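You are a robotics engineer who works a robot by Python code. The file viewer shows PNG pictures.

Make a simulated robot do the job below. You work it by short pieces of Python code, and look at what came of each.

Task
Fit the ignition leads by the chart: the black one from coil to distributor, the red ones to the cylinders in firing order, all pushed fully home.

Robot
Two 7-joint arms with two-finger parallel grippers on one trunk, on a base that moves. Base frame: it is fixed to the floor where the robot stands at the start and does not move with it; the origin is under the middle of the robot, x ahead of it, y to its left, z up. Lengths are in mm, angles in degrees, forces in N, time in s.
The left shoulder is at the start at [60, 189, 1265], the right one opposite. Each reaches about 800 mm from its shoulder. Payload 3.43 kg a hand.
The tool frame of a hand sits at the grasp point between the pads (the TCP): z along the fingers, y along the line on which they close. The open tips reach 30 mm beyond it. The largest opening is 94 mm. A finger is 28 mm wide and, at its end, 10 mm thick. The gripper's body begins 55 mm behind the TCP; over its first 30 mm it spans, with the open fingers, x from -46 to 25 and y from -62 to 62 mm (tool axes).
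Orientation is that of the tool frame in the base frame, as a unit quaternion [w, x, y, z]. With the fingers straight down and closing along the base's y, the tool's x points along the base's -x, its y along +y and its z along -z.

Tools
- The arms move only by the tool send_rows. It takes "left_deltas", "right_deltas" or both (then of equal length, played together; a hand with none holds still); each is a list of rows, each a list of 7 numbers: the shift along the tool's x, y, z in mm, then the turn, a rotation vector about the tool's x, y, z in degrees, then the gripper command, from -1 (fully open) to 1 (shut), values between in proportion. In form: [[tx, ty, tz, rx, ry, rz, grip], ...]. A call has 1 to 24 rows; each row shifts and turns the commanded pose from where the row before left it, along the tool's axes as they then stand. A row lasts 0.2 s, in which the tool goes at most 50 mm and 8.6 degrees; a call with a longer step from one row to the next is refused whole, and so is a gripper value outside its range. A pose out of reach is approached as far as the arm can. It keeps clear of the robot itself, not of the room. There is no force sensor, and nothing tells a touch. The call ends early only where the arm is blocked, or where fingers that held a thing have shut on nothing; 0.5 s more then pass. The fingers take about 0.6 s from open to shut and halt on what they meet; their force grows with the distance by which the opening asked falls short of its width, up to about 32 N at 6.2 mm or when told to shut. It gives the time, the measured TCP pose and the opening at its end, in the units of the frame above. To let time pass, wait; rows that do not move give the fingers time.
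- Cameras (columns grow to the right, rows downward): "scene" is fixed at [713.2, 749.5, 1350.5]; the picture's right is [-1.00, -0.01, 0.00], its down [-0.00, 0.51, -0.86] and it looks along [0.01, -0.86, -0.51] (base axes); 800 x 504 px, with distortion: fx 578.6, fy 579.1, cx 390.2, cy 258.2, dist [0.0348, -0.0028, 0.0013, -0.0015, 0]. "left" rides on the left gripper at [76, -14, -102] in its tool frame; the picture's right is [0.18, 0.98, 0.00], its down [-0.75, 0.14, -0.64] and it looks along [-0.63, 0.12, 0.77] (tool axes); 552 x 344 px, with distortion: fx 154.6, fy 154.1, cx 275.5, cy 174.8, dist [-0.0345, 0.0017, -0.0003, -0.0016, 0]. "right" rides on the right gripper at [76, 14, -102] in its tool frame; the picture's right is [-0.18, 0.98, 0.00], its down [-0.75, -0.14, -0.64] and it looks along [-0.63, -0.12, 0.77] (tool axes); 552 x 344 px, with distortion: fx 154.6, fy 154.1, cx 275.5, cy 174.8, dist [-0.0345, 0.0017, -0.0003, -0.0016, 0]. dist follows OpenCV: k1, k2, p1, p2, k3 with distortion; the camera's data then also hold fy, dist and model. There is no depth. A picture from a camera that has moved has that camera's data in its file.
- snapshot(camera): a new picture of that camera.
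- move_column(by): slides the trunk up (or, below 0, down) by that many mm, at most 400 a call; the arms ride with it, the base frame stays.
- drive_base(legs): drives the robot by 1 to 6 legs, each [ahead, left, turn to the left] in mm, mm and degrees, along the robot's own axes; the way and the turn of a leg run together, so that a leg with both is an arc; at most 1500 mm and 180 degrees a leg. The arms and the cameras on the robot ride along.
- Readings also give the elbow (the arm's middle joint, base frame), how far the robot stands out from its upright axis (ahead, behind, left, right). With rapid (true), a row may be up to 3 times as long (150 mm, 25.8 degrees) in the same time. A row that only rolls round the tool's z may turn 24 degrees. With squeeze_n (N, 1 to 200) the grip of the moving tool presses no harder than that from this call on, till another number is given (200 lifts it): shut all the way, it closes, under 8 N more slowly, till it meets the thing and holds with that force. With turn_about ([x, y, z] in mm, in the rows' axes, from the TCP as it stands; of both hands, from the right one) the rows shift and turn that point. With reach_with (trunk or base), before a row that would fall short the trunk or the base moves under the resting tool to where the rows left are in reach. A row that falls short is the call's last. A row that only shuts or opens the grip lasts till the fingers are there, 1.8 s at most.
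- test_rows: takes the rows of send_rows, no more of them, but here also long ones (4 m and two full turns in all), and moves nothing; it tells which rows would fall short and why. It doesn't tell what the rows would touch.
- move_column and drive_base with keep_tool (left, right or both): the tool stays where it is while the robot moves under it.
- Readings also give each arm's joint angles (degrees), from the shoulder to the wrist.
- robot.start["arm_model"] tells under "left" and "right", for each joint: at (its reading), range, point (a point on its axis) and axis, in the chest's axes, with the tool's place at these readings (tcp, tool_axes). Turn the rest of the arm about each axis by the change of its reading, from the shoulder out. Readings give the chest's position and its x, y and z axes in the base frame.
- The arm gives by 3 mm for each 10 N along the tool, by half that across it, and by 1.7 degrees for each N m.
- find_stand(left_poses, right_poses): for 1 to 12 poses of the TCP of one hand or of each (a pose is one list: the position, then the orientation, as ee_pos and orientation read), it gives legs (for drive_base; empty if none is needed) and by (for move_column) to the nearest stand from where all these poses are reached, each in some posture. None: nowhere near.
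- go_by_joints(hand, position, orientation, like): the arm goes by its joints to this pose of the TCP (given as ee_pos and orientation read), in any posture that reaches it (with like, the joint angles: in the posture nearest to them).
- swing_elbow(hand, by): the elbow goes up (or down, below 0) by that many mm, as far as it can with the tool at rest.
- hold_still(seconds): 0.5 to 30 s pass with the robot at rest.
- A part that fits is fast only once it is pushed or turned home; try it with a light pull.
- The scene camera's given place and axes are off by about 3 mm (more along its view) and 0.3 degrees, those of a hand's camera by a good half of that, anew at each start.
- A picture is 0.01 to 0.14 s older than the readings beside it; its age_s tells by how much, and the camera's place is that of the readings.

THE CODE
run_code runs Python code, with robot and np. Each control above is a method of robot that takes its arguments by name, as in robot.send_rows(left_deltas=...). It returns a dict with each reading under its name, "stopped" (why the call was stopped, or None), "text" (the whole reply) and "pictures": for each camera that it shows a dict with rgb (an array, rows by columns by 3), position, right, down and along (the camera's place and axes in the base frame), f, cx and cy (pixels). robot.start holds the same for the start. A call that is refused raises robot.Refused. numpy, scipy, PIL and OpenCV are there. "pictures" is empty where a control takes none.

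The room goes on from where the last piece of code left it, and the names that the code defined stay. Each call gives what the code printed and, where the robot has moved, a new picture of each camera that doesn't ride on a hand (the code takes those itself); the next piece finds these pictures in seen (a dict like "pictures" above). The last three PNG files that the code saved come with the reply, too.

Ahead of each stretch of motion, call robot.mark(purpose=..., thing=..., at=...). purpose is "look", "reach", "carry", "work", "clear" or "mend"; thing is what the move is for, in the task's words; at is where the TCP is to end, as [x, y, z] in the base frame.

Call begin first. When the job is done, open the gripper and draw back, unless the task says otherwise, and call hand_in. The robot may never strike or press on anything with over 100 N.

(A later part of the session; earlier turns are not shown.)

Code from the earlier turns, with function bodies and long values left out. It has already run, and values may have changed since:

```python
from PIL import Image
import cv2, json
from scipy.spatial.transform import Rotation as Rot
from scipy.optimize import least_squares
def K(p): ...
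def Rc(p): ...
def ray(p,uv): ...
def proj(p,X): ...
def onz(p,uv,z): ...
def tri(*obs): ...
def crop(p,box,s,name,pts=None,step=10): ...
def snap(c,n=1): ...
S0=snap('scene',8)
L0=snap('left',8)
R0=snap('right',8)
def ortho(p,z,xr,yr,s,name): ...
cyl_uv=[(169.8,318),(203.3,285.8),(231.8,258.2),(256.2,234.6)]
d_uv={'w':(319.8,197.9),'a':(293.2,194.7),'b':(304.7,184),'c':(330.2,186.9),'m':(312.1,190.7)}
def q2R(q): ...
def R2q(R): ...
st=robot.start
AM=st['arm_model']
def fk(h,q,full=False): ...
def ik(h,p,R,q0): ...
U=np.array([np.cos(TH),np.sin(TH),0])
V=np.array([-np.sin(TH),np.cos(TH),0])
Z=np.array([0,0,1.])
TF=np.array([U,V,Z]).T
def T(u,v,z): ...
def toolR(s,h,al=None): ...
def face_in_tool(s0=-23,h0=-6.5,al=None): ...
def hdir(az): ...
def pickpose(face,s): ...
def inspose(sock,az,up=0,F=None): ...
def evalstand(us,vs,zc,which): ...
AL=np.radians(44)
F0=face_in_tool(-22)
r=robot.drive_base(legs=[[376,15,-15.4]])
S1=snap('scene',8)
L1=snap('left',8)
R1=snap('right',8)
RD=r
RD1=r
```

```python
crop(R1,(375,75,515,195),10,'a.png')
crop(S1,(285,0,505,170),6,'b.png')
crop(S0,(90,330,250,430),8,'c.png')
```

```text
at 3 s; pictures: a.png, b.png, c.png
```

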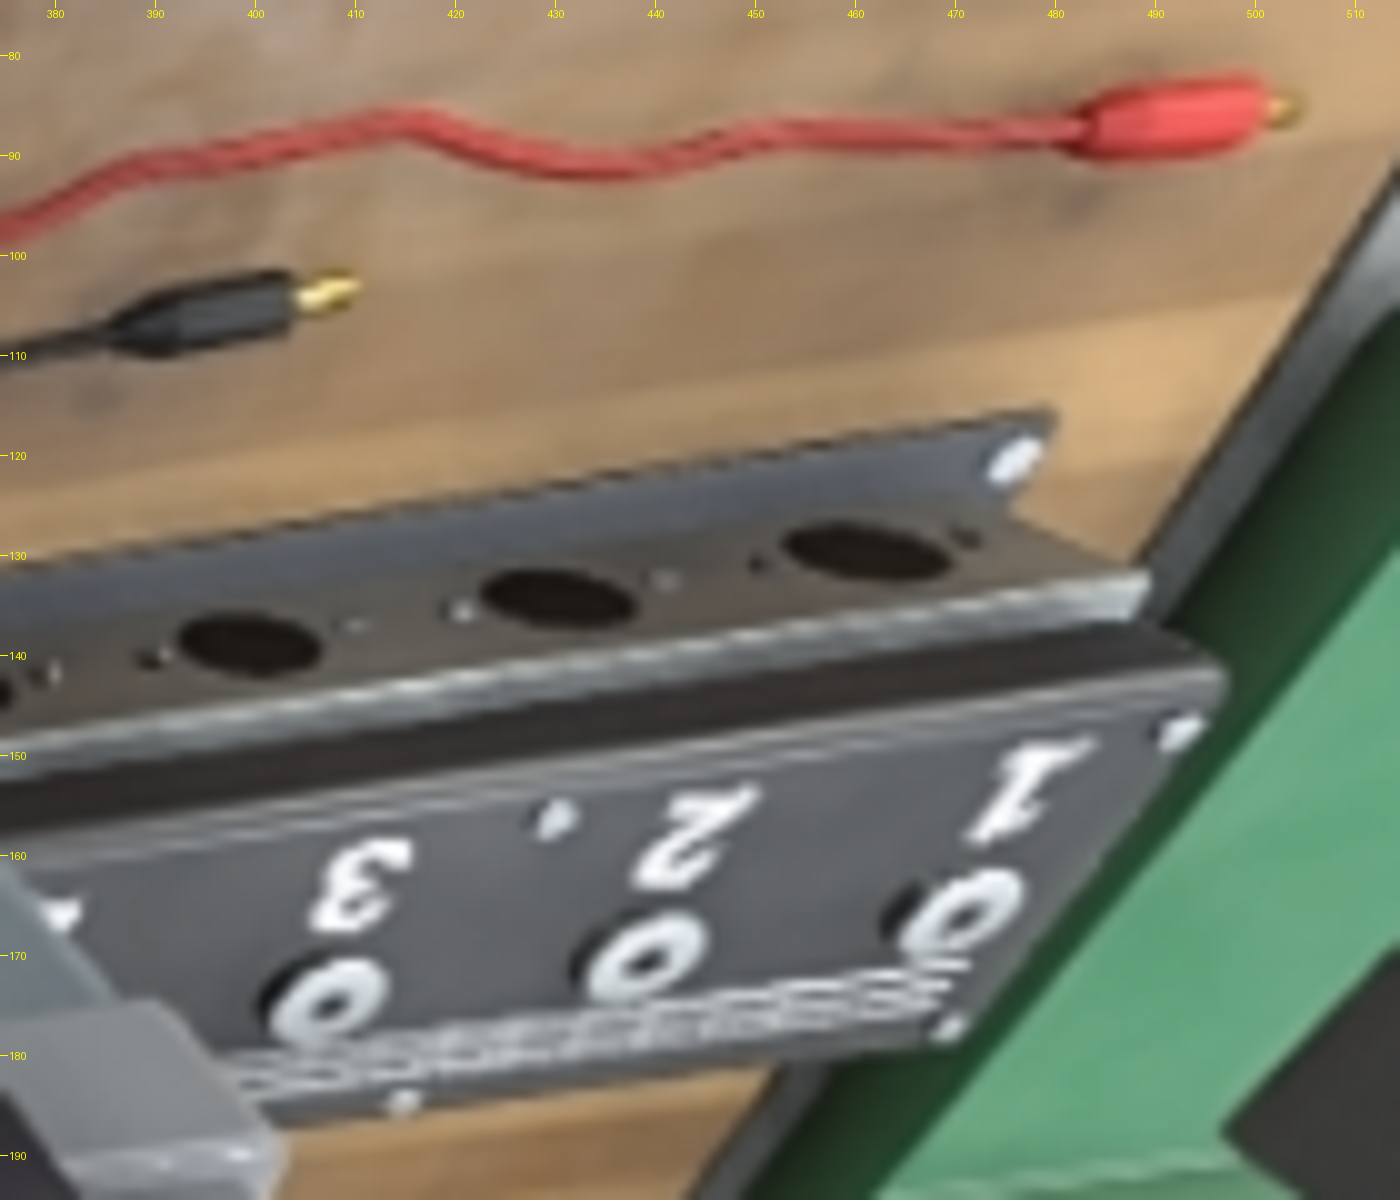

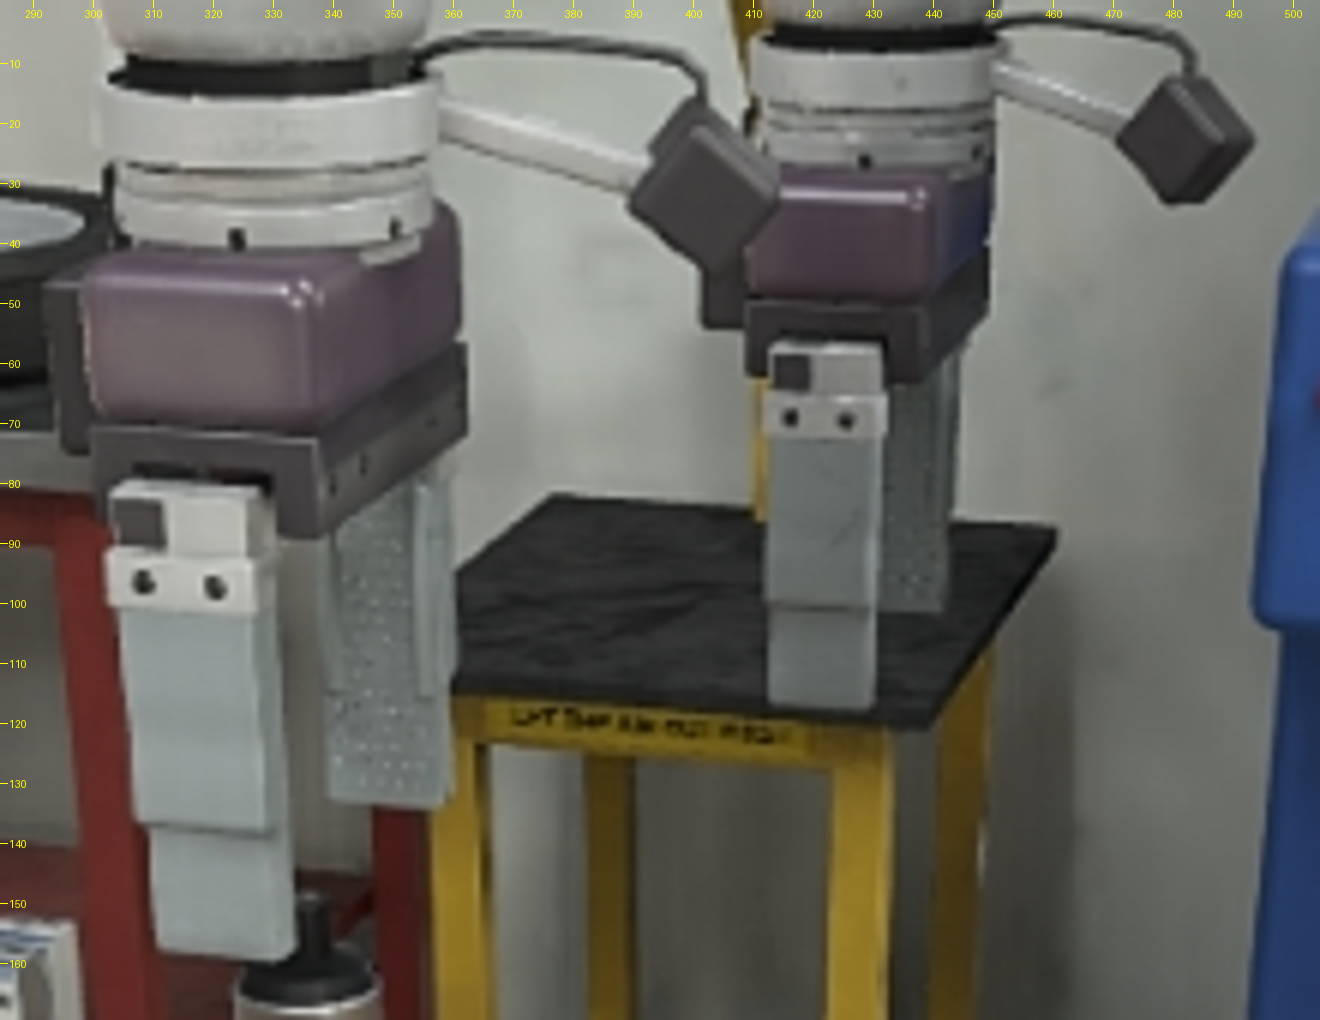

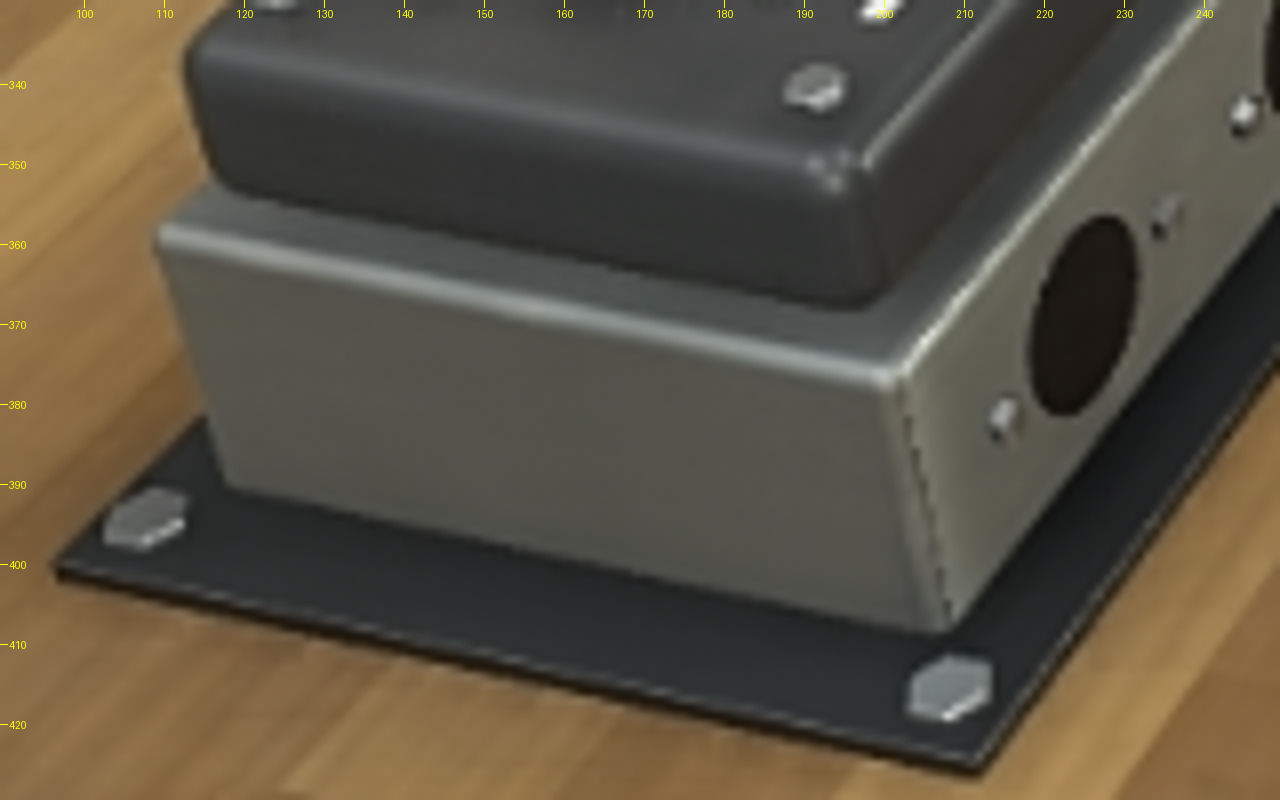

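```python
def blob(p,uv,rx,ry=None,dark=True,ch=None):
    ry=ry or rx; g=p['rgb'].astype(np.float32); g=g.mean(2) if ch is None else g[...,ch]
    uv=np.array(uv,float)
    xs=np.arange(-rx,rx+.01,.125);ys=np.arange(-ry,ry+.01,.125);X,Y=np.meshgrid(xs,ys);rr=np.hypot(X/rx,Y/ry)
    for i in range(4):
        G=cv2.remap(np.ascontiguousarray(g),(X+uv[0]).astype(np.float32),(Y+uv[1]).astype(np.float32),cv2.INTER_CUBIC)
        if dark:G=-G
        bg=np.median(G[(rr>.8)&(rr<1)]);pk=G[rr<.6].max()
        w=np.clip((G-bg)/(pk-bg+1e-6)-.35,0,.4)*(rr<1)
        uv=uv+np.array([(w*X).sum(),(w*Y).sum()])/(w.sum()+1e-9)
    return uv
MT={}
for h,ps in {'left':[(L0,st),(L1,RD1)],'right':[(R0,st),(R1,RD1)]}.items():
    ts=[];Rs=[]
    for p,rd in ps:
        R=q2R(rd[h+'_orientation']);ts.append(R.T@(p['position']-rd[h+'_ee_pos']));Rs.append(R.T@Rc(p))
    MT[h]=(np.mean(ts,0),Rot.from_matrix(Rs).mean().as_matrix());print(h,ts)
def toolof(h,p):
    R=Rot.from_matrix(Rc(p)).as_matrix()@MT[h][1].T; return p['position']-R@MT[h][0],R
FR={}  # frame -> {cam:picture}
FR[0]={'scene':S0,'left':L0,'right':R0};FR[1]={'scene':S1,'left':L1,'right':R1}
OB=[] # frame, cam, name, uv, sigma
def ob(f,c,n,uv,s=.4,b=None,**k):
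    if b: 
        u2=blob(FR[f][c],uv,*b,**k)
        if np.linalg.norm(u2-uv)>.8: print('moved',f,c,n,uv,u2)
        uv=u2
    OB.append((f,c,n,np.array(uv,float),s))
for i,u in enumerate(cyl_uv): ob(0,'scene',f'c{i+1}',u,.15,(5,2.8))
for k,u in d_uv.items(): ob(0,'scene',k,u,.15,(3.5,1.7),ch=0)
for k,u in {'p1':(225,368.7),'p2':(253.3,333),'p3':(277.5,302.8),'p4':(298.2,276.6)}.items(): ob(0,'scene',k,u,.3)
for k,u in {'coil':(334.8,148.8),'cb1':(354.3,195.3),'cb2':(345.5,205.5),'db1':(341,229.8),'db2':(327,247.6),'eb1':(208.2,415.4),'eb2':(315.8,273.3),'t1':(191.3,340.4),'t2':(248.3,279.2),'t3':(290.6,233.8),'t4':(189.7,270),'t5':(238.8,226.6),'corner':(533.3,205.6)}.items(): ob(0,'scene',k,u,.4)
for k,u in {'corner':(25.8,53.2),'cb1':(93.6,180.7),'cb2':(110.3,185.4),'cb3':(113.2,194.5),'db1':(141.5,189.4)}.items(): ob(0,'left',k,u,.5)
for k,u in {'w':(169.8,139.2),'a':(174.8,158.1),'b':(152.9,155.1),'c':(145.7,135.5),'m':(160.9,147.2),'c4':(240.4,165.3),'c3':(270.8,169.7),'c2':(299.9,174)}.items(): ob(1,'left',k,u,.15,(3,3),ch=0)
for k,u in {'coil':(78.8,146.8),'cb1':(102.3,115.3),'cb2':(124,118.7),'cb3':(132.2,137.3),'db1':(163,114.6),'db2':(192,119.2),'eb2':(226.2,119.9),'eb1':(346.8,141.7),'p4':(246,129.6),'p3':(275.3,134.6),'p2':(303.6,139.5),'t2':(289.9,156.2),'t3':(230.2,146.2),'t4':(281.8,183.7),'t5':(229.8,176.5)}.items(): ob(1,'left',k,u,.3)
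for k,u in {'w':(313.2,174.9),'c':(292.1,177.9),'m':(303.2,183.7),'c3':(407.5,174.9),'c2':(439,170.4),'c1':(470.7,166)}.items(): ob(1,'right',k,u,.15,(3,2.6),ch=0)
for k,u in {'cb2':(251.6,167.1),'cb3':(256.5,180.3),'db1':(285,153.8),'db2':(311.1,149.9),'eb1':(476,120.5),'p3':(399.4,138.9),'p2':(430.2,134.3),'p1':(461,129.7),'t1':(492.4,147.6),'t2':(429.8,156.2),'t4':(414.7,184.6),'corner':(127.8,6.3)}.items(): ob(1,'right',k,u,.3 if k!='corner' else .8)
# tool-fixed points: (hand, local xyz)
TOB=[(1,'scene','left',(-14,57,30),(310.3,157.6),.5),(1,'scene','left',(14,57,30),(331,159.4),.7),(1,'scene','left',(-14,-47,30),(339.3,133),.5),(1,'scene','left',(14,-47,30),(358.3,134.1),.7),
(1,'scene','right',(-14,57,30),(412.5,116.8),.5),(1,'scene','right',(14,57,30),(429.3,117.5),.7),(1,'scene','right',(14,-47,30),(441.3,101.3),.7),
(0,'scene','left',(-14,57,30),(698.5,208.3),.8),(0,'scene','left',(14,57,30),(726,208.3),.8),(0,'scene','left',(14,-47,30),(682,170.6),.8)]
def rv(a): return cv2.Rodrigues(np.radians(np.array(a,float)))[0]
CAL={'x':None}
def BA(verbose=True):
    names=sorted({o[2] for o in OB if sum(q[2]==o[2] for q in OB)>1})
    fh=sorted({(o[0],o[1]) for o in OB if o[1]!='scene'}|{(o[0],o[2]) for o in TOB}|{(o[0],o[1]) for o in TOB if o[1]!='scene'})
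    X0=np.array([tri(*[(FR[o[0]][o[1]],o[3]) for o in OB if o[2]==n])[0] for n in names])
    tp={k:toolof(k[1],FR[k[0]][k[1]]) for k in fh}
    def unpack(x):
        cs={'scene':x[:6],'left':x[6:12],'right':x[12:18]};d=x[18:18+6*len(fh)].reshape(-1,6);X=X0+x[18+6*len(fh):].reshape(-1,3)
        tools={k:(tp[k][0]+d[i,:3],rv(d[i,3:])@tp[k][1]) for i,k in enumerate(fh)}
        return cs,d,dict(zip(names,X)),tools
    def res(x,info=False):
        cs,d,X,tools=unpack(x);out=[];cams={};inf=[]
        def cam(f,c):
            k=(f if c!='scene' else 0,c)
            if k not in cams: cams[k]=mkcam(c,FR[f][c],cs,tools.get((f,c)))
            return cams[k]
        for f,c,n,uv,s in OB:
            if n in X: e=pj(cam(f,c),X[n])-uv;out.append(e/s);inf.append((f,c,n,e,s))
        for f,c,h,l,uv,s in TOB:
            t=tools[(f,h)];e=pj(cam(f,c),t[0]+t[1]@np.array(l,float))-uv;out.append(e/s);inf.append((f,c,(h,l),e,s))
        if info: return inf
        out+=[cs['scene']/np.array([3,3,5,.3,.3,.3]),cs['left']/np.array([1.7,1.7,2.5,.17,.17,.17]),cs['right']/np.array([1.7,1.7,2.5,.17,.17,.17]),(d/np.array([.6,.6,.6,.1,.1,.1])).ravel()]
        return np.concatenate(out)
    s=least_squares(res,np.zeros(18+6*len(fh)+X0.size),loss='soft_l1',f_scale=2,max_nfev=15)
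    cs,d,X,tools=unpack(s.x);sd=np.sqrt(np.diag(np.linalg.inv(s.jac.T@s.jac)))
    CAL.update(cs=cs,X=X,tools=tools)
    if verbose:
        print('cost',s.cost,len(s.fun)-len(s.x));print(cs);print('sd',sd[:18]);print({k:d[i] for i,k in enumerate(fh)})
        for f,c,n,e,sg in res(s.x,True):
            if np.abs(e).max()>2.5*sg: print('out',f,c,n,e)
        sx=sd[18+6*len(fh):].reshape(-1,3)
        for i,n in enumerate(names):
            if verbose==2 or n in('a','b','c','w','m','coil','c1','c2','c3','c4','corner'): print(n,X[n]@TF,sx[i])
def pj(p,X):
    c=(np.asarray(X,float)-p['position'])@p['R'];x=c[...,0]/c[...,2];y=c[...,1]/c[...,2];k1,k2,p1,p2,k3=p['dist'];r2=x*x+y*y;g=1+k1*r2+k2*r2*r2
    return np.stack([p['f']*(x*g+2*p1*x*y+p2*(r2+2*x*x))+p['cx'],p['fy']*(y*g+p1*(r2+2*y*y)+2*p2*x*y)+p['cy']],-1)
def mkcam(c,p,cs=None,tool=None):
    cs=cs or CAL['cs'];q=dict(p)
    if c=='scene': o=p['position'];R=RS
    else:
        t=tool if tool is not None else toolof(c,p);o=t[0]+t[1]@MT[c][0];R=t[1]@MT[c][1];q['tool']=t
    o=o+R@cs[c][:3];R=R@rv(cs[c][3:])
    q.update(position=o,R=R,right=R[:,0],down=R[:,1],along=R[:,2]);return q
RS=Rot.from_matrix(Rc(S0)).as_matrix()
def C(f,c): return mkcam(c,FR[f][c],None,CAL['tools'].get((f,c)))
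BA(2)
ims=[]
for h in('left','right'):
    c=C(1,h);t=c['tool'];ims.append(crop(C(0,h),(200,115,350,185),9,None,pj(c,[t[0]+t[1]@np.array([x,y,30]) for x in(-14,14) for y in(-57,-47,47,57)])))
def stack(ims,name,hor=False):
    W=sum(i.width for i in ims) if hor else max(i.width for i in ims);H=max(i.height for i in ims) if hor else sum(i.height for i in ims)
    o=Image.new('RGB',(W,H));k=0
    for i in ims: o.paste(i,(k,0) if hor else (0,k));k+=i.width if hor else i.height
    if name:o.save(name)
    return o
stack(ims,'a.png')
```

```text
left [array([  75.71,  -13.1 , -103.25]), array([  74.77,  -13.13, -102.91])]
right [array([  75.33,   13.14, -102.58]), array([  75.9 ,   14.09, -102.1 ])]
cost 13.040955082565434 83
{'scene': array([ 2.96,  0.46, -0.38,  0.19, -0.17,  0.24]), 'left': array([ 0.64, -1.25, -0.62,  0.13,  0.09,  0.14]), 'right': array([ 0.29,  0.39,  0.74, -0.04, -0.17,  0.09])}
sd [1.74 1.46 1.58 0.1  0.12 0.11 1.26 0.97 1.14 0.13 0.12 0.11 1.42 1.04 1.18 0.14 0.15 0.12]
{(0, 'left'): array([-0.08, -0.03, -0.01,  0.04,  0.05, -0.01]), (1, 'left'): array([-0.07,  0.07, -0.11,  0.02, -0.01, -0.02]), (1, 'right'): array([ 0.26, -0.05,  0.13, -0.02,  0.  , -0.06])}
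a [937.89  -6.3  902.21] [1.03 1.82 1.26]
b [937.62 -59.9  902.15] [1.06 2.   1.34]
c [883.68 -59.38 902.42] [0.95 1.72 1.17]
c1 [931.25 397.57 901.89] [1.18 1.44 1.32]
c2 [931.18 317.69 901.76] [1.07 1.43 1.23]
c3 [930.89 237.7  901.79] [1.01 1.44 1.16]
c4 [930.77 157.96 901.8 ] [0.99 1.54 1.18]
cb1 [ 900.05 -241.27  804.51] [1.4  3.45 2.39]
cb2 [ 900.99 -184.35  803.71] [1.3  2.46 1.88]
cb3 [ 959.12 -184.04  803.05] [1.74 2.83 2.49]
coil [ 929.78 -214.78  921.08] [1.62 4.6  2.6 ]
corner [ 501.18 -306.29  797.26] [1.37 2.53 1.94]
db1 [870.77 -71.14 803.89] [1.17 1.98 1.65]
db2 [870.82   6.45 804.45] [1.13 1.8  1.56]
eb1 [856.99 456.82 805.83] [1.25 1.46 1.61]
eb2 [856.56  99.17 803.86] [1.14 1.9  1.72]
m [910.46 -32.53 902.39] [0.97 1.7  1.17]
p1 [863.12 397.51 831.32] [1.14 1.47 1.47]
p2 [862.86 317.65 831.43] [1.07 1.46 1.37]
p3 [862.61 237.64 831.28] [1.03 1.48 1.32]
p4 [862.51 157.79 831.42] [1.05 1.74 1.47]
t1 [883.14 425.89 896.74] [1.19 1.48 1.39]
t2 [882.9  277.98 896.21] [1.05 1.45 1.25]
t3 [881.96 130.54 896.16] [1.09 1.73 1.45]
t4 [979.62 277.61 896.19] [1.25 1.55 1.36]
t5 [979.01 129.3  896.22] [1.31 1.92 1.56]
w [883.9   -5.51 902.24] [0.92 1.61 1.12]
at 3 s; pictures: a.png
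```

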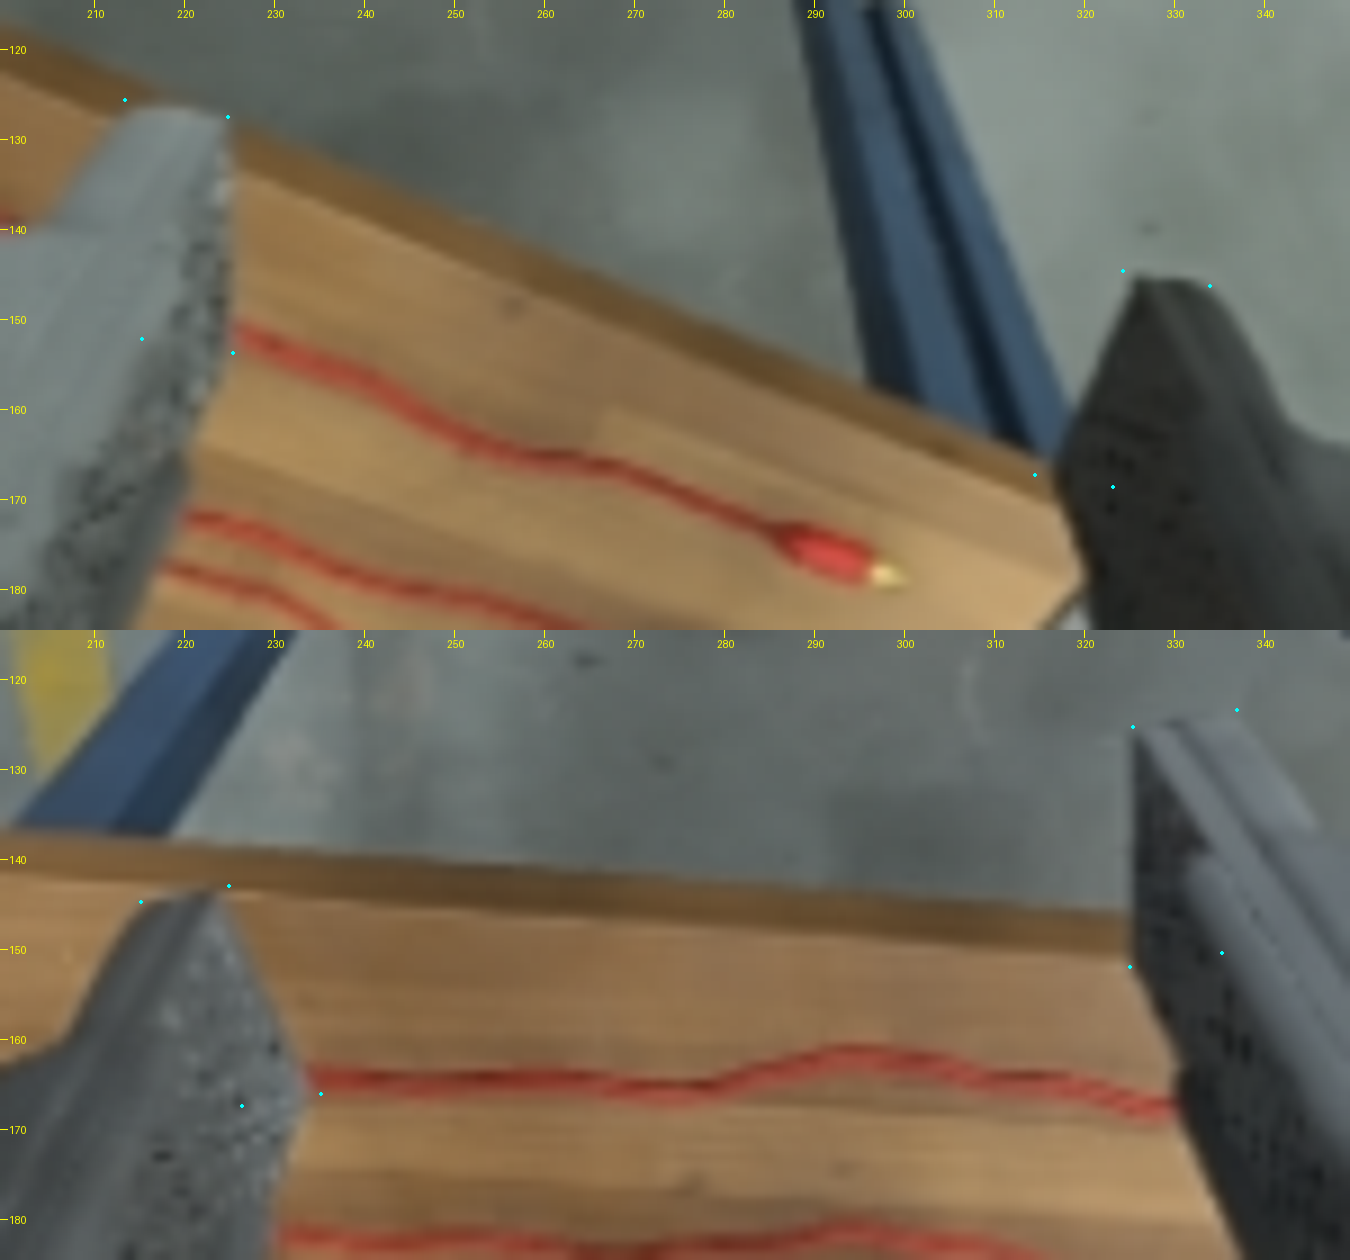

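```python
print(L0['position'],L1['position'],R0['position'],R1['position']);print(L1['along'],R1['along'],L1['down'],R1['down'])
print([robot.snapshot(camera='left')['pictures']['left']['position'] for i in range(3)])
s,l,r_=C(0,'scene'),C(1,'left'),C(1,'right')
for a,b,c in [((328.3,322.6),(280,100.5),(403.3,104.5)),((337,306.8),(265,98.2),(385,107.8))]:
    X,e=tri((s,a),(l,b),(r_,c));print(X@TF,e)
stack([crop(L1,(45,0,125,85),10,None),crop(R1,(165,25,245,130),8,None)],'a.png',True)
stack([crop(L1,(345,0,425,90),9,None),crop(R1,(475,0,545,95),9,None)],'b.png',True)
```

```text
[ 310.7  136.4 1224.7] [ 711.8   14.5 1225.7] [ 248.5 -120.2 1200.3] [ 582.7 -214.8 1200.6]
[ 0.64 -0.06 -0.77] [ 0.58 -0.28 -0.77] [ 0.76 -0.06  0.64] [ 0.69 -0.34  0.64]
[array([ 711.8,   14.5, 1225.7]), array([ 711.8,   14.5, 1225.7]), array([ 711.8,   14.5, 1225.7])]
[779.69 235.48 808.19] [0.6, 1.2, 1.0]
[780.96 194.53 808.26] [1.0, 1.9, 1.5]
at 3 s; pictures: a.png, b.png
```

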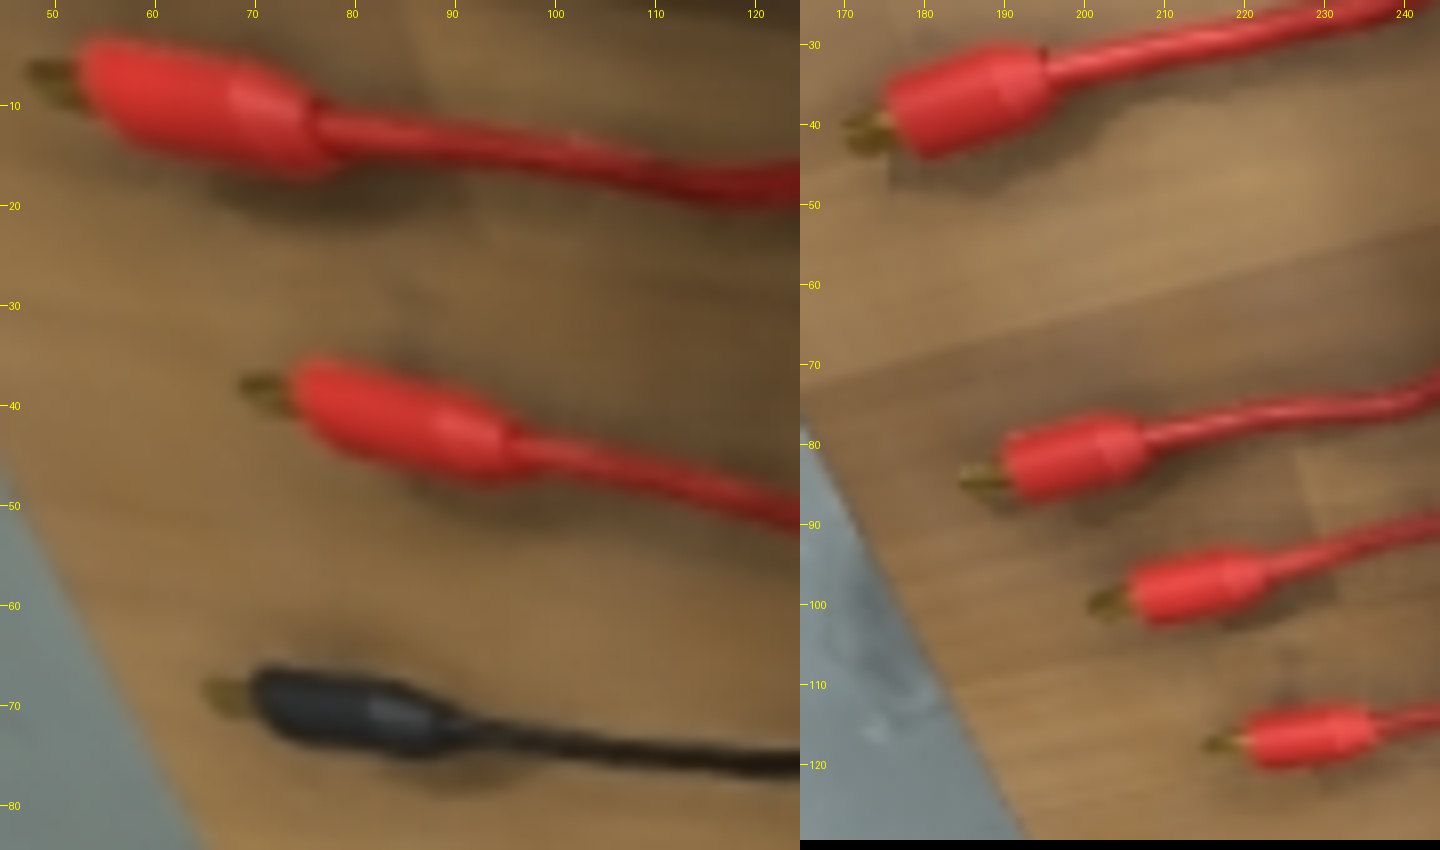

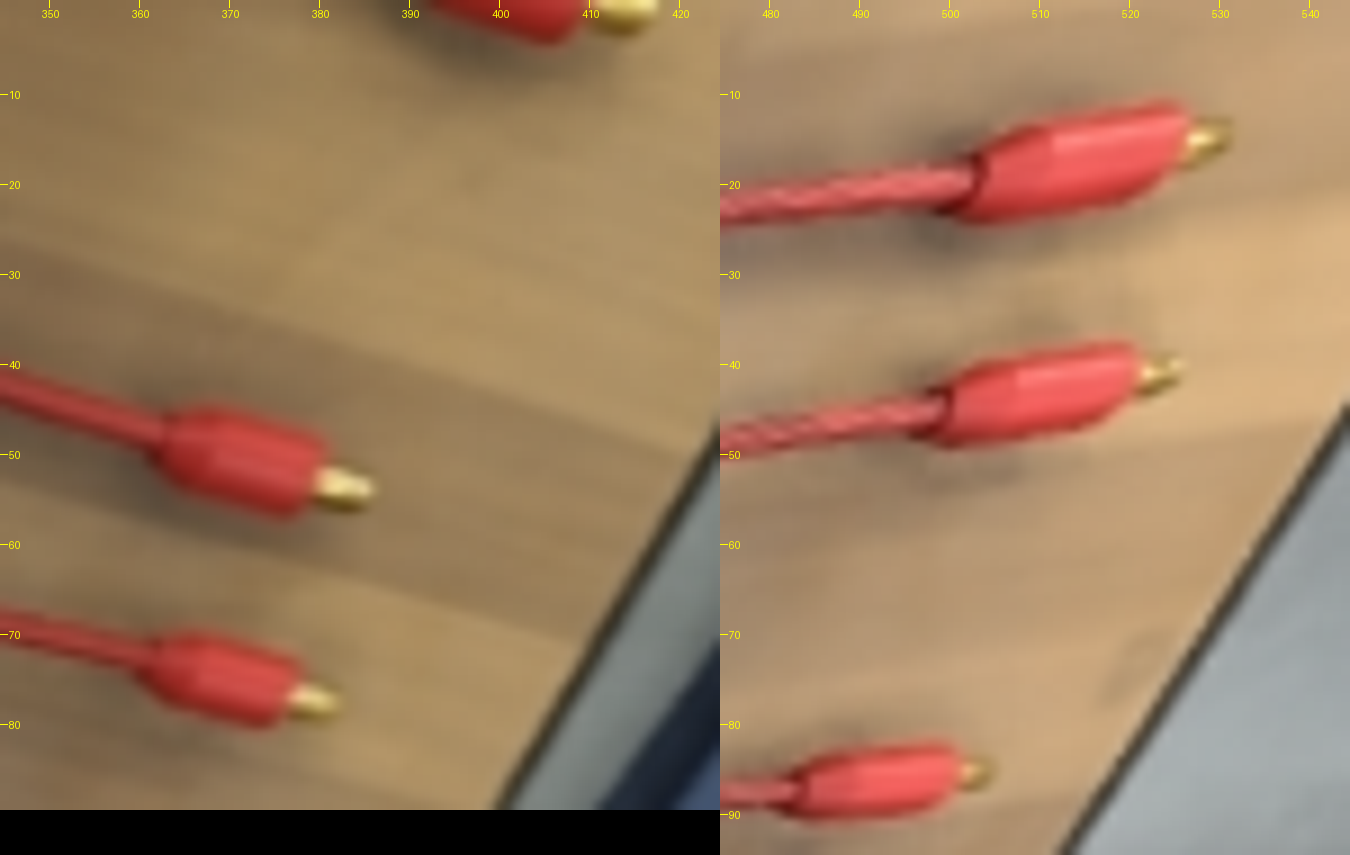

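```python
DIM=dict(r=8.,L=30.,rc=5.,Lc=40.,rp=3.2,Lp=16.)
def frame_of(s):
    s=s/np.linalg.norm(s);a=np.cross(s,[.3,.1,.95]) if abs(s[2])<.9 else np.cross(s,[1,0,0]);a/=np.linalg.norm(a);return s,a,np.cross(s,a)
def rings(D): return [[(0,D['r']),(-D['L'],D['r']),(-D['Lc'],D['rc'])],[(0,D['rp']),(D['Lp']-2,D['rp']),(D['Lp'],D['rp']-1.6)],[(-D['Lc'],3.5),(-D['Lc']-20,4.5)]]
ANG=np.linspace(0,2*np.pi,48,endpoint=False)
def partpts(F,s,D):
    s,a,b=frame_of(s);cir=np.outer(np.cos(ANG),a)+np.outer(np.sin(ANG),b)
    return [np.concatenate([F+s*t+r*cir for t,r in part]) for part in rings(D)]
def outline(cam,F,s,D,parts=(0,1),occl=(),step=1.):
    P2=[pj(cam,p) for p in partpts(F,s,D)];H=[cv2.convexHull(p.astype(np.float32),returnPoints=False).ravel() for p in P2];out=[]
    front=(cam['position']-F)@s>0
    for k in parts:
        p=P2[k];h=H[k];cen=p[h].mean(0);acc=0
        for i,j in zip(h,np.roll(h,-1)):
            e=p[j]-p[i];L=np.linalg.norm(e)
            if L<1e-6: continue
            n=np.array([e[1],-e[0]])/L
            if n@(p[i]-cen)<0:n=-n
            while acc<L:
                t=acc/L;q=p[i]+t*e;acc+=step;qq=(float(q[0]),float(q[1]))
                if any(cv2.pointPolygonTest(P2[m][H[m]].astype(np.float32),qq,True)>-1. for m in range(3) if m!=k): continue
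                if any(cv2.pointPolygonTest(o,qq,True)>-1. for o in occl): continue
                out.append((k,i,j,t,n,q))
            acc-=L
    return out
def findedge(img,q,n,rng):
    ts=np.arange(-rng-1,rng+1.01,.125);pts=(q[:,None,:]+n[:,None,:]*ts[None,:,None]).astype(np.float32)
    G=cv2.remap(img,pts[...,0],pts[...,1],cv2.INTER_CUBIC);g=np.linalg.norm(G[:,12:]-G[:,:-12],axis=2);tt=ts[6:-6]
    i=(g*np.exp(-.5*(tt/(rng*1.2))**2)).argmax(1);res=[]
    for a,k in zip(g,i):
        w=np.clip(a-.7*a[k],0,None)*(np.abs(tt-tt[k])<1.2);res.append((w@tt)/(w.sum()+1e-9))
    return np.array(res),g[np.arange(len(i)),i]
def fitplug(cams,par,x0,D=None,parts=(0,1),prior=None,rngs=(3,2,1.5,1.2),occl=None):
    # par(x)->(F,s) or per-camera par(x,i)
    x=np.array(x0,float)
    for rng in rngs:
        data=[]
        for ci,c in enumerate(cams):
            F,s,Dd=par(x,ci);o=outline(c,F,s,Dd,parts,occl[ci] if occl else ())
            o=[a for a in o if 2<a[5][0]<c['rgb'].shape[1]-3 and 2<a[5][1]<c['rgb'].shape[0]-3]
            if not o: continue
            q=np.array([a[5] for a in o]);n=np.array([a[4] for a in o]);d,g=findedge(c['rgb'].astype(np.float32),q,n,rng)
            off=np.array([0,144,288]);I=np.array([off[a[0]]+a[1] for a in o]);J=np.array([off[a[0]]+a[2] for a in o]);t=np.array([a[3] for a in o])[:,None]
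            data.append((ci,I,J,t,n,q+n*d[:,None],np.clip(g/50,0,1)))
        def res(x):
            out=[]
            for ci,I,J,t,n,tg,w in data:
                p=pj(cams[ci],np.concatenate(partpts(*par(x,ci))));out.append((((1-t)*p[I]+t*p[J]-tg)*n).sum(1)*w/.4)
            if prior is not None: out.append(prior(x))
            return np.concatenate(out)
        s_=least_squares(res,x,loss='cauchy',f_scale=1.5,diff_step=None);x=s_.x
    return x,np.sqrt(np.diag(np.linalg.pinv(s_.jac.T@s_.jac))),float(np.sqrt(np.mean(s_.fun**2)))
def showplug(c,F,s,D=None,size=330,half=None,extra=None):
    o=outline(c,F,s,D or DIM,step=1.5);q=np.array([a[5] for a in o]);m=(q.min(0)+q.max(0))/2;hw=int(half or max(15,(q.max(0)-q.min(0)).max()*.7))
    if extra is not None:q=np.vstack([q,pj(c,extra)])
    return crop(c,(int(m[0])-hw,int(m[1])-hw,int(m[0])+hw,int(m[1])+hw),max(1,size//(2*hw)),None,q)
def sdir(side,yaw,pit=0):
    y=np.radians(yaw);p=np.radians(pit);return side*(V*np.cos(y)-U*np.sin(y))*np.cos(p)+Z*np.sin(p)
PLUG={}
init={'AL':(552,438),'BL':(641,427),'CL':(683,447),'DL':(769,461),'KL':(779.7,235.5)}
for k,uv in {'AR':(178,39),'BR':(191.5,83),'CR':(207.5,98.7),'DR':(222,117),'KR':(216,141.8)}.items(): init[k]=(onz(r_,uv,808)@TF)[:2]
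ims=[]
for k,(u,v) in init.items():
    side=1 if k[1]=='L' else -1
    cams=[c for c in (s,l,r_) if 3<pj(c,T(u,v,808))[1]]
    if k=='AL': cams=[s,C(0,'left')]
    par=lambda x,i:(T(*x[:3]),sdir(side,x[3]),dict(DIM,r=x[4],L=x[5],Lc=x[6]))
    x,sd,e=fitplug(cams,par,[u,v,808,0,8,30,40],parts=(0,),prior=lambda x:(x[4:]-[8,30,40])/2);print(k,x,sd,round(e,2));PLUG[k]=x[:4]
    ims.append(stack([showplug(c,*par(x,0),size=200) for c in cams],None))
stack(ims[:5],'a.png',True);stack(ims[5:],'b.png',True)
```

```text
AL [552.46 435.94 806.67   2.39   7.84  28.36  38.48] [0.21 0.82 0.84 0.5  0.11 1.19 1.54] 0.77
BL [641.86 424.63 805.81   0.23   8.33  27.59  38.72] [0.14 0.46 0.27 0.39 0.09 1.07 1.06] 0.76
CL [684.57 443.65 806.26   0.82   8.39  27.54  36.73] [0.14 0.34 0.25 0.43 0.08 0.88 1.19] 0.67
DL [770.71 457.3  806.23  -3.01   8.39  26.17  38.78] [0.18 0.37 0.29 0.42 0.08 0.97 0.99] 0.49
KL [780.47 234.82 806.51   1.09   8.32  28.39  38.34] [0.23 0.4  0.36 0.51 0.09 1.12 1.32] 0.37
AR [ 568.22 -235.76  807.48    1.57    7.96   28.8    35.81] [0.19 0.63 0.66 0.58 0.12 1.26 1.49] 0.38
BR [ 643.29 -244.49  812.22    0.4     7.34   27.41   38.37] [0.32 1.12 1.11 1.07 0.16 1.44 3.04] 0.77
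CR [ 682.09 -225.91  809.26    0.05    7.07   23.98   35.94] [0.22 1.1  0.77 0.68 0.13 2.59 3.59] 0.71
DR [ 730.83 -212.22  808.43   -1.24    7.55   19.18   33.42] [0.29 0.89 0.74 0.9  0.15 1.98 2.72] 0.89
KR [ 793.17 -257.81  805.48    1.57    8.18   28.78   39.48] [0.32 0.92 0.69 0.62 0.12 1.42 1.68] 0.39
at 3 s; pictures: a.png, b.png
```

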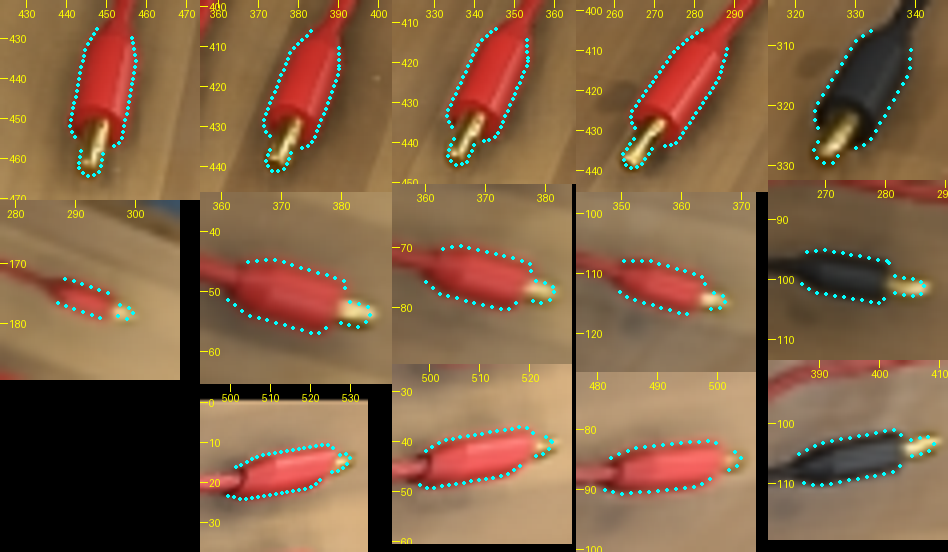

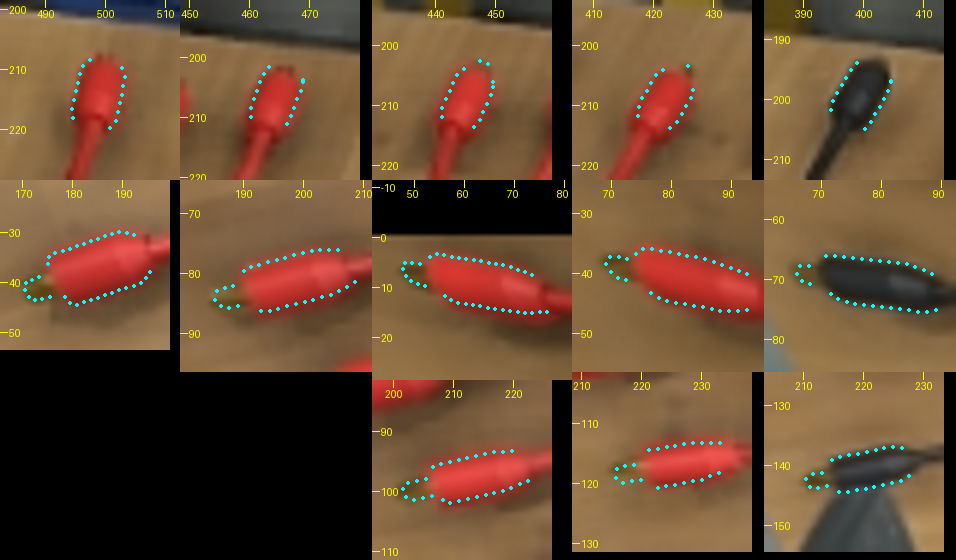

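```python
DIM.update(L=28.,Lc=38.)
F0=face_in_tool(-20.5,-6.5);ZP=807.
ST=np.array([np.sin(AL),0,np.cos(AL)]);HT=np.array([np.cos(AL),0,-np.sin(AL)])
GR={'left':-1.,'right':-1.}
def gw(w): return 1-2*w/94
def cur(h): return np.array(RD[h+'_ee_pos'],float),q2R(RD[h+'_orientation'])
def ang(A,B): return np.degrees(np.linalg.norm(Rot.from_matrix(A.T@B).as_rotvec()))
def interp(a,b,t): return a[0]+(b[0]-a[0])*t,a[1]@Rot.from_rotvec(Rot.from_matrix(a[1].T@b[1]).as_rotvec()*t).as_matrix()
def dense(w,smooth=3):
    for k in range(smooth if len(w)>2 else 0):
        n=[w[0]]
        for i,(a,b) in enumerate(zip(w[:-1],w[1:])):
            if i>0:n.append(interp(a,b,.25))
            if i<len(w)-2:n.append(interp(a,b,.75))
        w=n+[w[-1]]
    return w
def plan(ways,vm=42,va=7.6,n=None,smooth=3):
    D={};N=1
    for h,w in ways.items():
        w=dense(w,smooth);c=np.r_[0,np.cumsum([max(np.linalg.norm(b[0]-a[0])/vm,ang(a[1],b[1])/va,1e-9) for a,b in zip(w[:-1],w[1:])])];D[h]=(w,c)
        N=max(N,int(np.ceil(c[-1]+(1 if c[-1]>2 else 0))))
    N=max(N,n or 0);sp=np.ones(N)
    if N>3: sp[0]=sp[-1]=.5
    ts=np.r_[0,np.cumsum(sp)]/sp.sum();out={}
    for h,(w,c) in D.items():
        ps=[]
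        for t in ts*c[-1]:
            i=min(max(np.searchsorted(c,t)-1,0),len(w)-2);ps.append(interp(w[i],w[i+1],(t-c[i])/(c[i+1]-c[i])))
        out[h]=ps
    return out
def torows(ps,g):
    rows=[]
    for i,(a,b) in enumerate(zip(ps[:-1],ps[1:])):
        rows.append([float(v) for v in np.r_[a[1].T@(b[0]-a[0]),np.degrees(Rot.from_matrix(a[1].T@b[1]).as_rotvec()),g[i] if np.ndim(g) else g]])
    return rows
def brief(r):
    print('t',r['time_s'],'stopped',r['stopped'])
    for h in('left','right'): print(' ',h,np.array(r[h+'_ee_pos'])@TF,r[h+'_finger_gap'],r[h+'_joint angles'])
    if r['stopped']: print(r['text'])
def run(pl,grip=None,test=False,**kw):
    global RD
    grip=grip or {};rows={h:torows(ps,grip.get(h,GR[h])) for h,ps in pl.items()};N=len(next(iter(rows.values())))
    if test: r=robot.test_rows(**{h+'_deltas':v[:24] for h,v in rows.items()});print(N,r['text']);return r
    for i in range(0,N,24):
        RD=robot.send_rows(**{h+'_deltas':v[i:i+24] for h,v in rows.items()},**kw)
        if RD['stopped']:break
    for h in rows: GR[h]=rows[h][-1][6]
    brief(RD)
    for h in pl: print('  err',h,(cur(h)[0]-pl[h][-1][0])@TF,round(ang(cur(h)[1],pl[h][-1][1]),2))
    return RD
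def simj(h,ps,q=None,show=True):
    q=np.array(RD[h+'_joint angles'] if q is None else q,float);c=np.array(RD['chest position']);A=np.array(RD['chest axes']);rg=np.array(AM[h]['range'])
    for p,R in ps[1:]:
        q0=np.clip(q,rg[:,0]+.01,rg[:,1]-.01)
        def f(q): a,B=fk(h,q);return np.r_[a-A@(p-c),200*cv2.Rodrigues(B@(A@R).T)[0].ravel(),.05*(q-q0)]
        s_=least_squares(f,q0,bounds=(rg[:,0],rg[:,1]));q=s_.x
        if show:print(h,(p@TF).round(),q.round(),round(np.linalg.norm(s_.fun[:6]),1))
    return q
def pk(k,up=0):
    u,v,z,y=PLUG[k];return pickpose(T(u,v,ZP+up),sdir(1 if k[1]=='L' else -1,y))
pl=plan({'left':[cur('left'),pk('KL',110),pk('KL',35)],'right':[cur('right'),pk('KR',110),pk('KR',35)]})
run(pl,{'left':gw(32),'right':gw(32)},test=True)
simj('left',pl['left']);simj('right',pl['right'])
```

```text
16 every row is in reach
left [ 758.  216. 1116.] [ -8.  15.  19. 113.  -2.  34.   6.] 0.0
left [ 760.  215. 1103.] [ -9.  18.  19. 111.  -6.  36.   5.] 0.0
left [ 761.  214. 1090.] [-11.  22.  20. 108. -10.  38.   4.] 0.0
left [ 763.  213. 1077.] [-13.  25.  20. 106. -14.  39.   3.] 0.0
left [ 765.  212. 1064.] [-14.  29.  20. 104. -17.  41.   1.] 0.0
left [ 767.  211. 1051.] [-16.  32.  20. 101. -21.  43.  -0.] 0.0
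left [ 768.  210. 1038.] [-18.  35.  20.  99. -24.  45.  -2.] 0.0
left [ 770.  209. 1025.] [-19.  39.  20.  97. -28.  46.  -3.] 0.0
left [ 772.  208. 1011.] [-21.  42.  20.  95. -31.  48.  -5.] 0.0
left [773. 207. 997.] [-23.  46.  21.  92. -34.  49.  -7.] 0.0
left [775. 206. 982.] [-24.  49.  21.  90. -38.  51.  -9.] 0.0
left [777. 205. 967.] [-26.  53.  21.  88. -41.  52. -11.] 0.0
left [779. 204. 949.] [-28.  57.  21.  85. -44.  53. -13.] 0.0
left [780. 203. 924.] [-29.  63.  21.  81. -48.  54. -14.] 0.0
left [781. 202. 886.] [-30.  70.  21.  76. -50.  54. -15.] 0.0
left [781. 202. 866.] [-30.  74.  20.  73. -50.  54. -14.] 0.0
right [ 698.  -72. 1093.] [-12.  14.  16. 129.  -3.  22.  11.] 0.0
right [ 705.  -83. 1082.] [-11.  18.  17. 126.  -8.  24.   9.] 0.0
right [ 712.  -95. 1070.] [-10.  21.  17. 123. -14.  27.   8.] 0.0
right [ 719. -106. 1059.] [-10.  25.  17. 120. -19.  29.   6.] 0.0
right [ 726. -118. 1048.] [-10.  28.  17. 117. -25.  31.   4.] 0.0
right [ 733. -129. 1037.] [ -9.  32.  18. 114. -30.  33.   3.] 0.0
right [ 740. -140. 1025.] [ -9.  35.  18. 111. -36.  35.   1.] 0.0
right [ 747. -152. 1013.] [ -9.  38.  18. 109. -41.  36.  -0.] 0.0
right [ 754. -163. 1002.] [ -9.  41.  19. 106. -47.  38.  -1.] 0.0
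right [ 761. -175.  989.] [ -9.  44.  19. 104. -52.  40.  -3.] 0.0
right [ 768. -186.  977.] [ -9.  47.  20. 101. -58.  41.  -4.] 0.0
right [ 775. -197.  963.] [ -8.  51.  21.  99. -64.  43.  -5.] 0.0
right [ 782. -209.  947.] [ -8.  54.  22.  96. -70.  44.  -6.] 0.0
right [ 789. -220.  924.] [ -7.  59.  23.  92. -77.  46.  -6.] 0.0
right [ 792. -225.  886.] [ -7.  67.  23.  87. -80.  47.  -6.] 0.0
right [ 792. -225.  866.] [ -7.  70.  23.  83. -81.  46.  -5.] 0.0
at 3 s; pictures: scene
```

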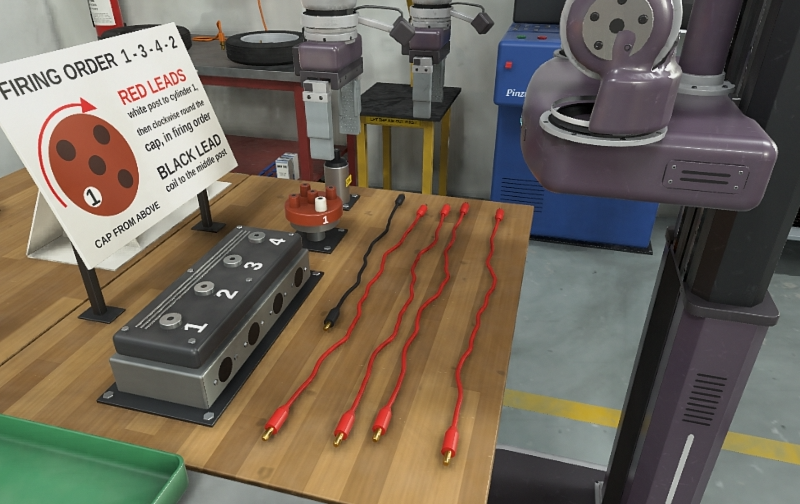

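```python
RDS={0:st,1:RD1}
def shoot(n=5):
    f=max(FR)+1;FR[f]={c:snap(c,n) for c in('scene','left','right')};RDS[f]=RD;print('frame',f);return f
robot.mark(purpose='reach',thing='black lead',at=pl['right'][-1][0].tolist())
run(pl,{'left':gw(32),'right':gw(32)})
f=shoot()
crop(FR[f]['left'],(0,0,552,230),3,'a.png',pj(C(f,'left'),[x for x in CAL['X'].values() if (x-C(f,'left')['position'])@C(f,'left')['along']>40]),step=20)
crop(FR[f]['right'],(0,0,552,230),3,'b.png',pj(C(f,'right'),[x for x in CAL['X'].values() if (x-C(f,'right')['position'])@C(f,'right')['along']>40]),step=20)
```

```text
t 6.9 stopped None
  left [784.65 200.78 864.2 ] 32.0 [-30.0, 73.2, 21.5, 72.1, -49.9, 53.7, -14.2]
  right [ 793.44 -227.26  866.4 ] 32.3 [-6.9, 69.0, 24.8, 82.6, -81.2, 46.6, -4.8]
  err left [ 3.57 -1.69 -2.21] 0.25
  err right [ 1.15 -1.79 -0.01] 0.12
frame 2
at 7 s; pictures: scene, a.png, b.png
```

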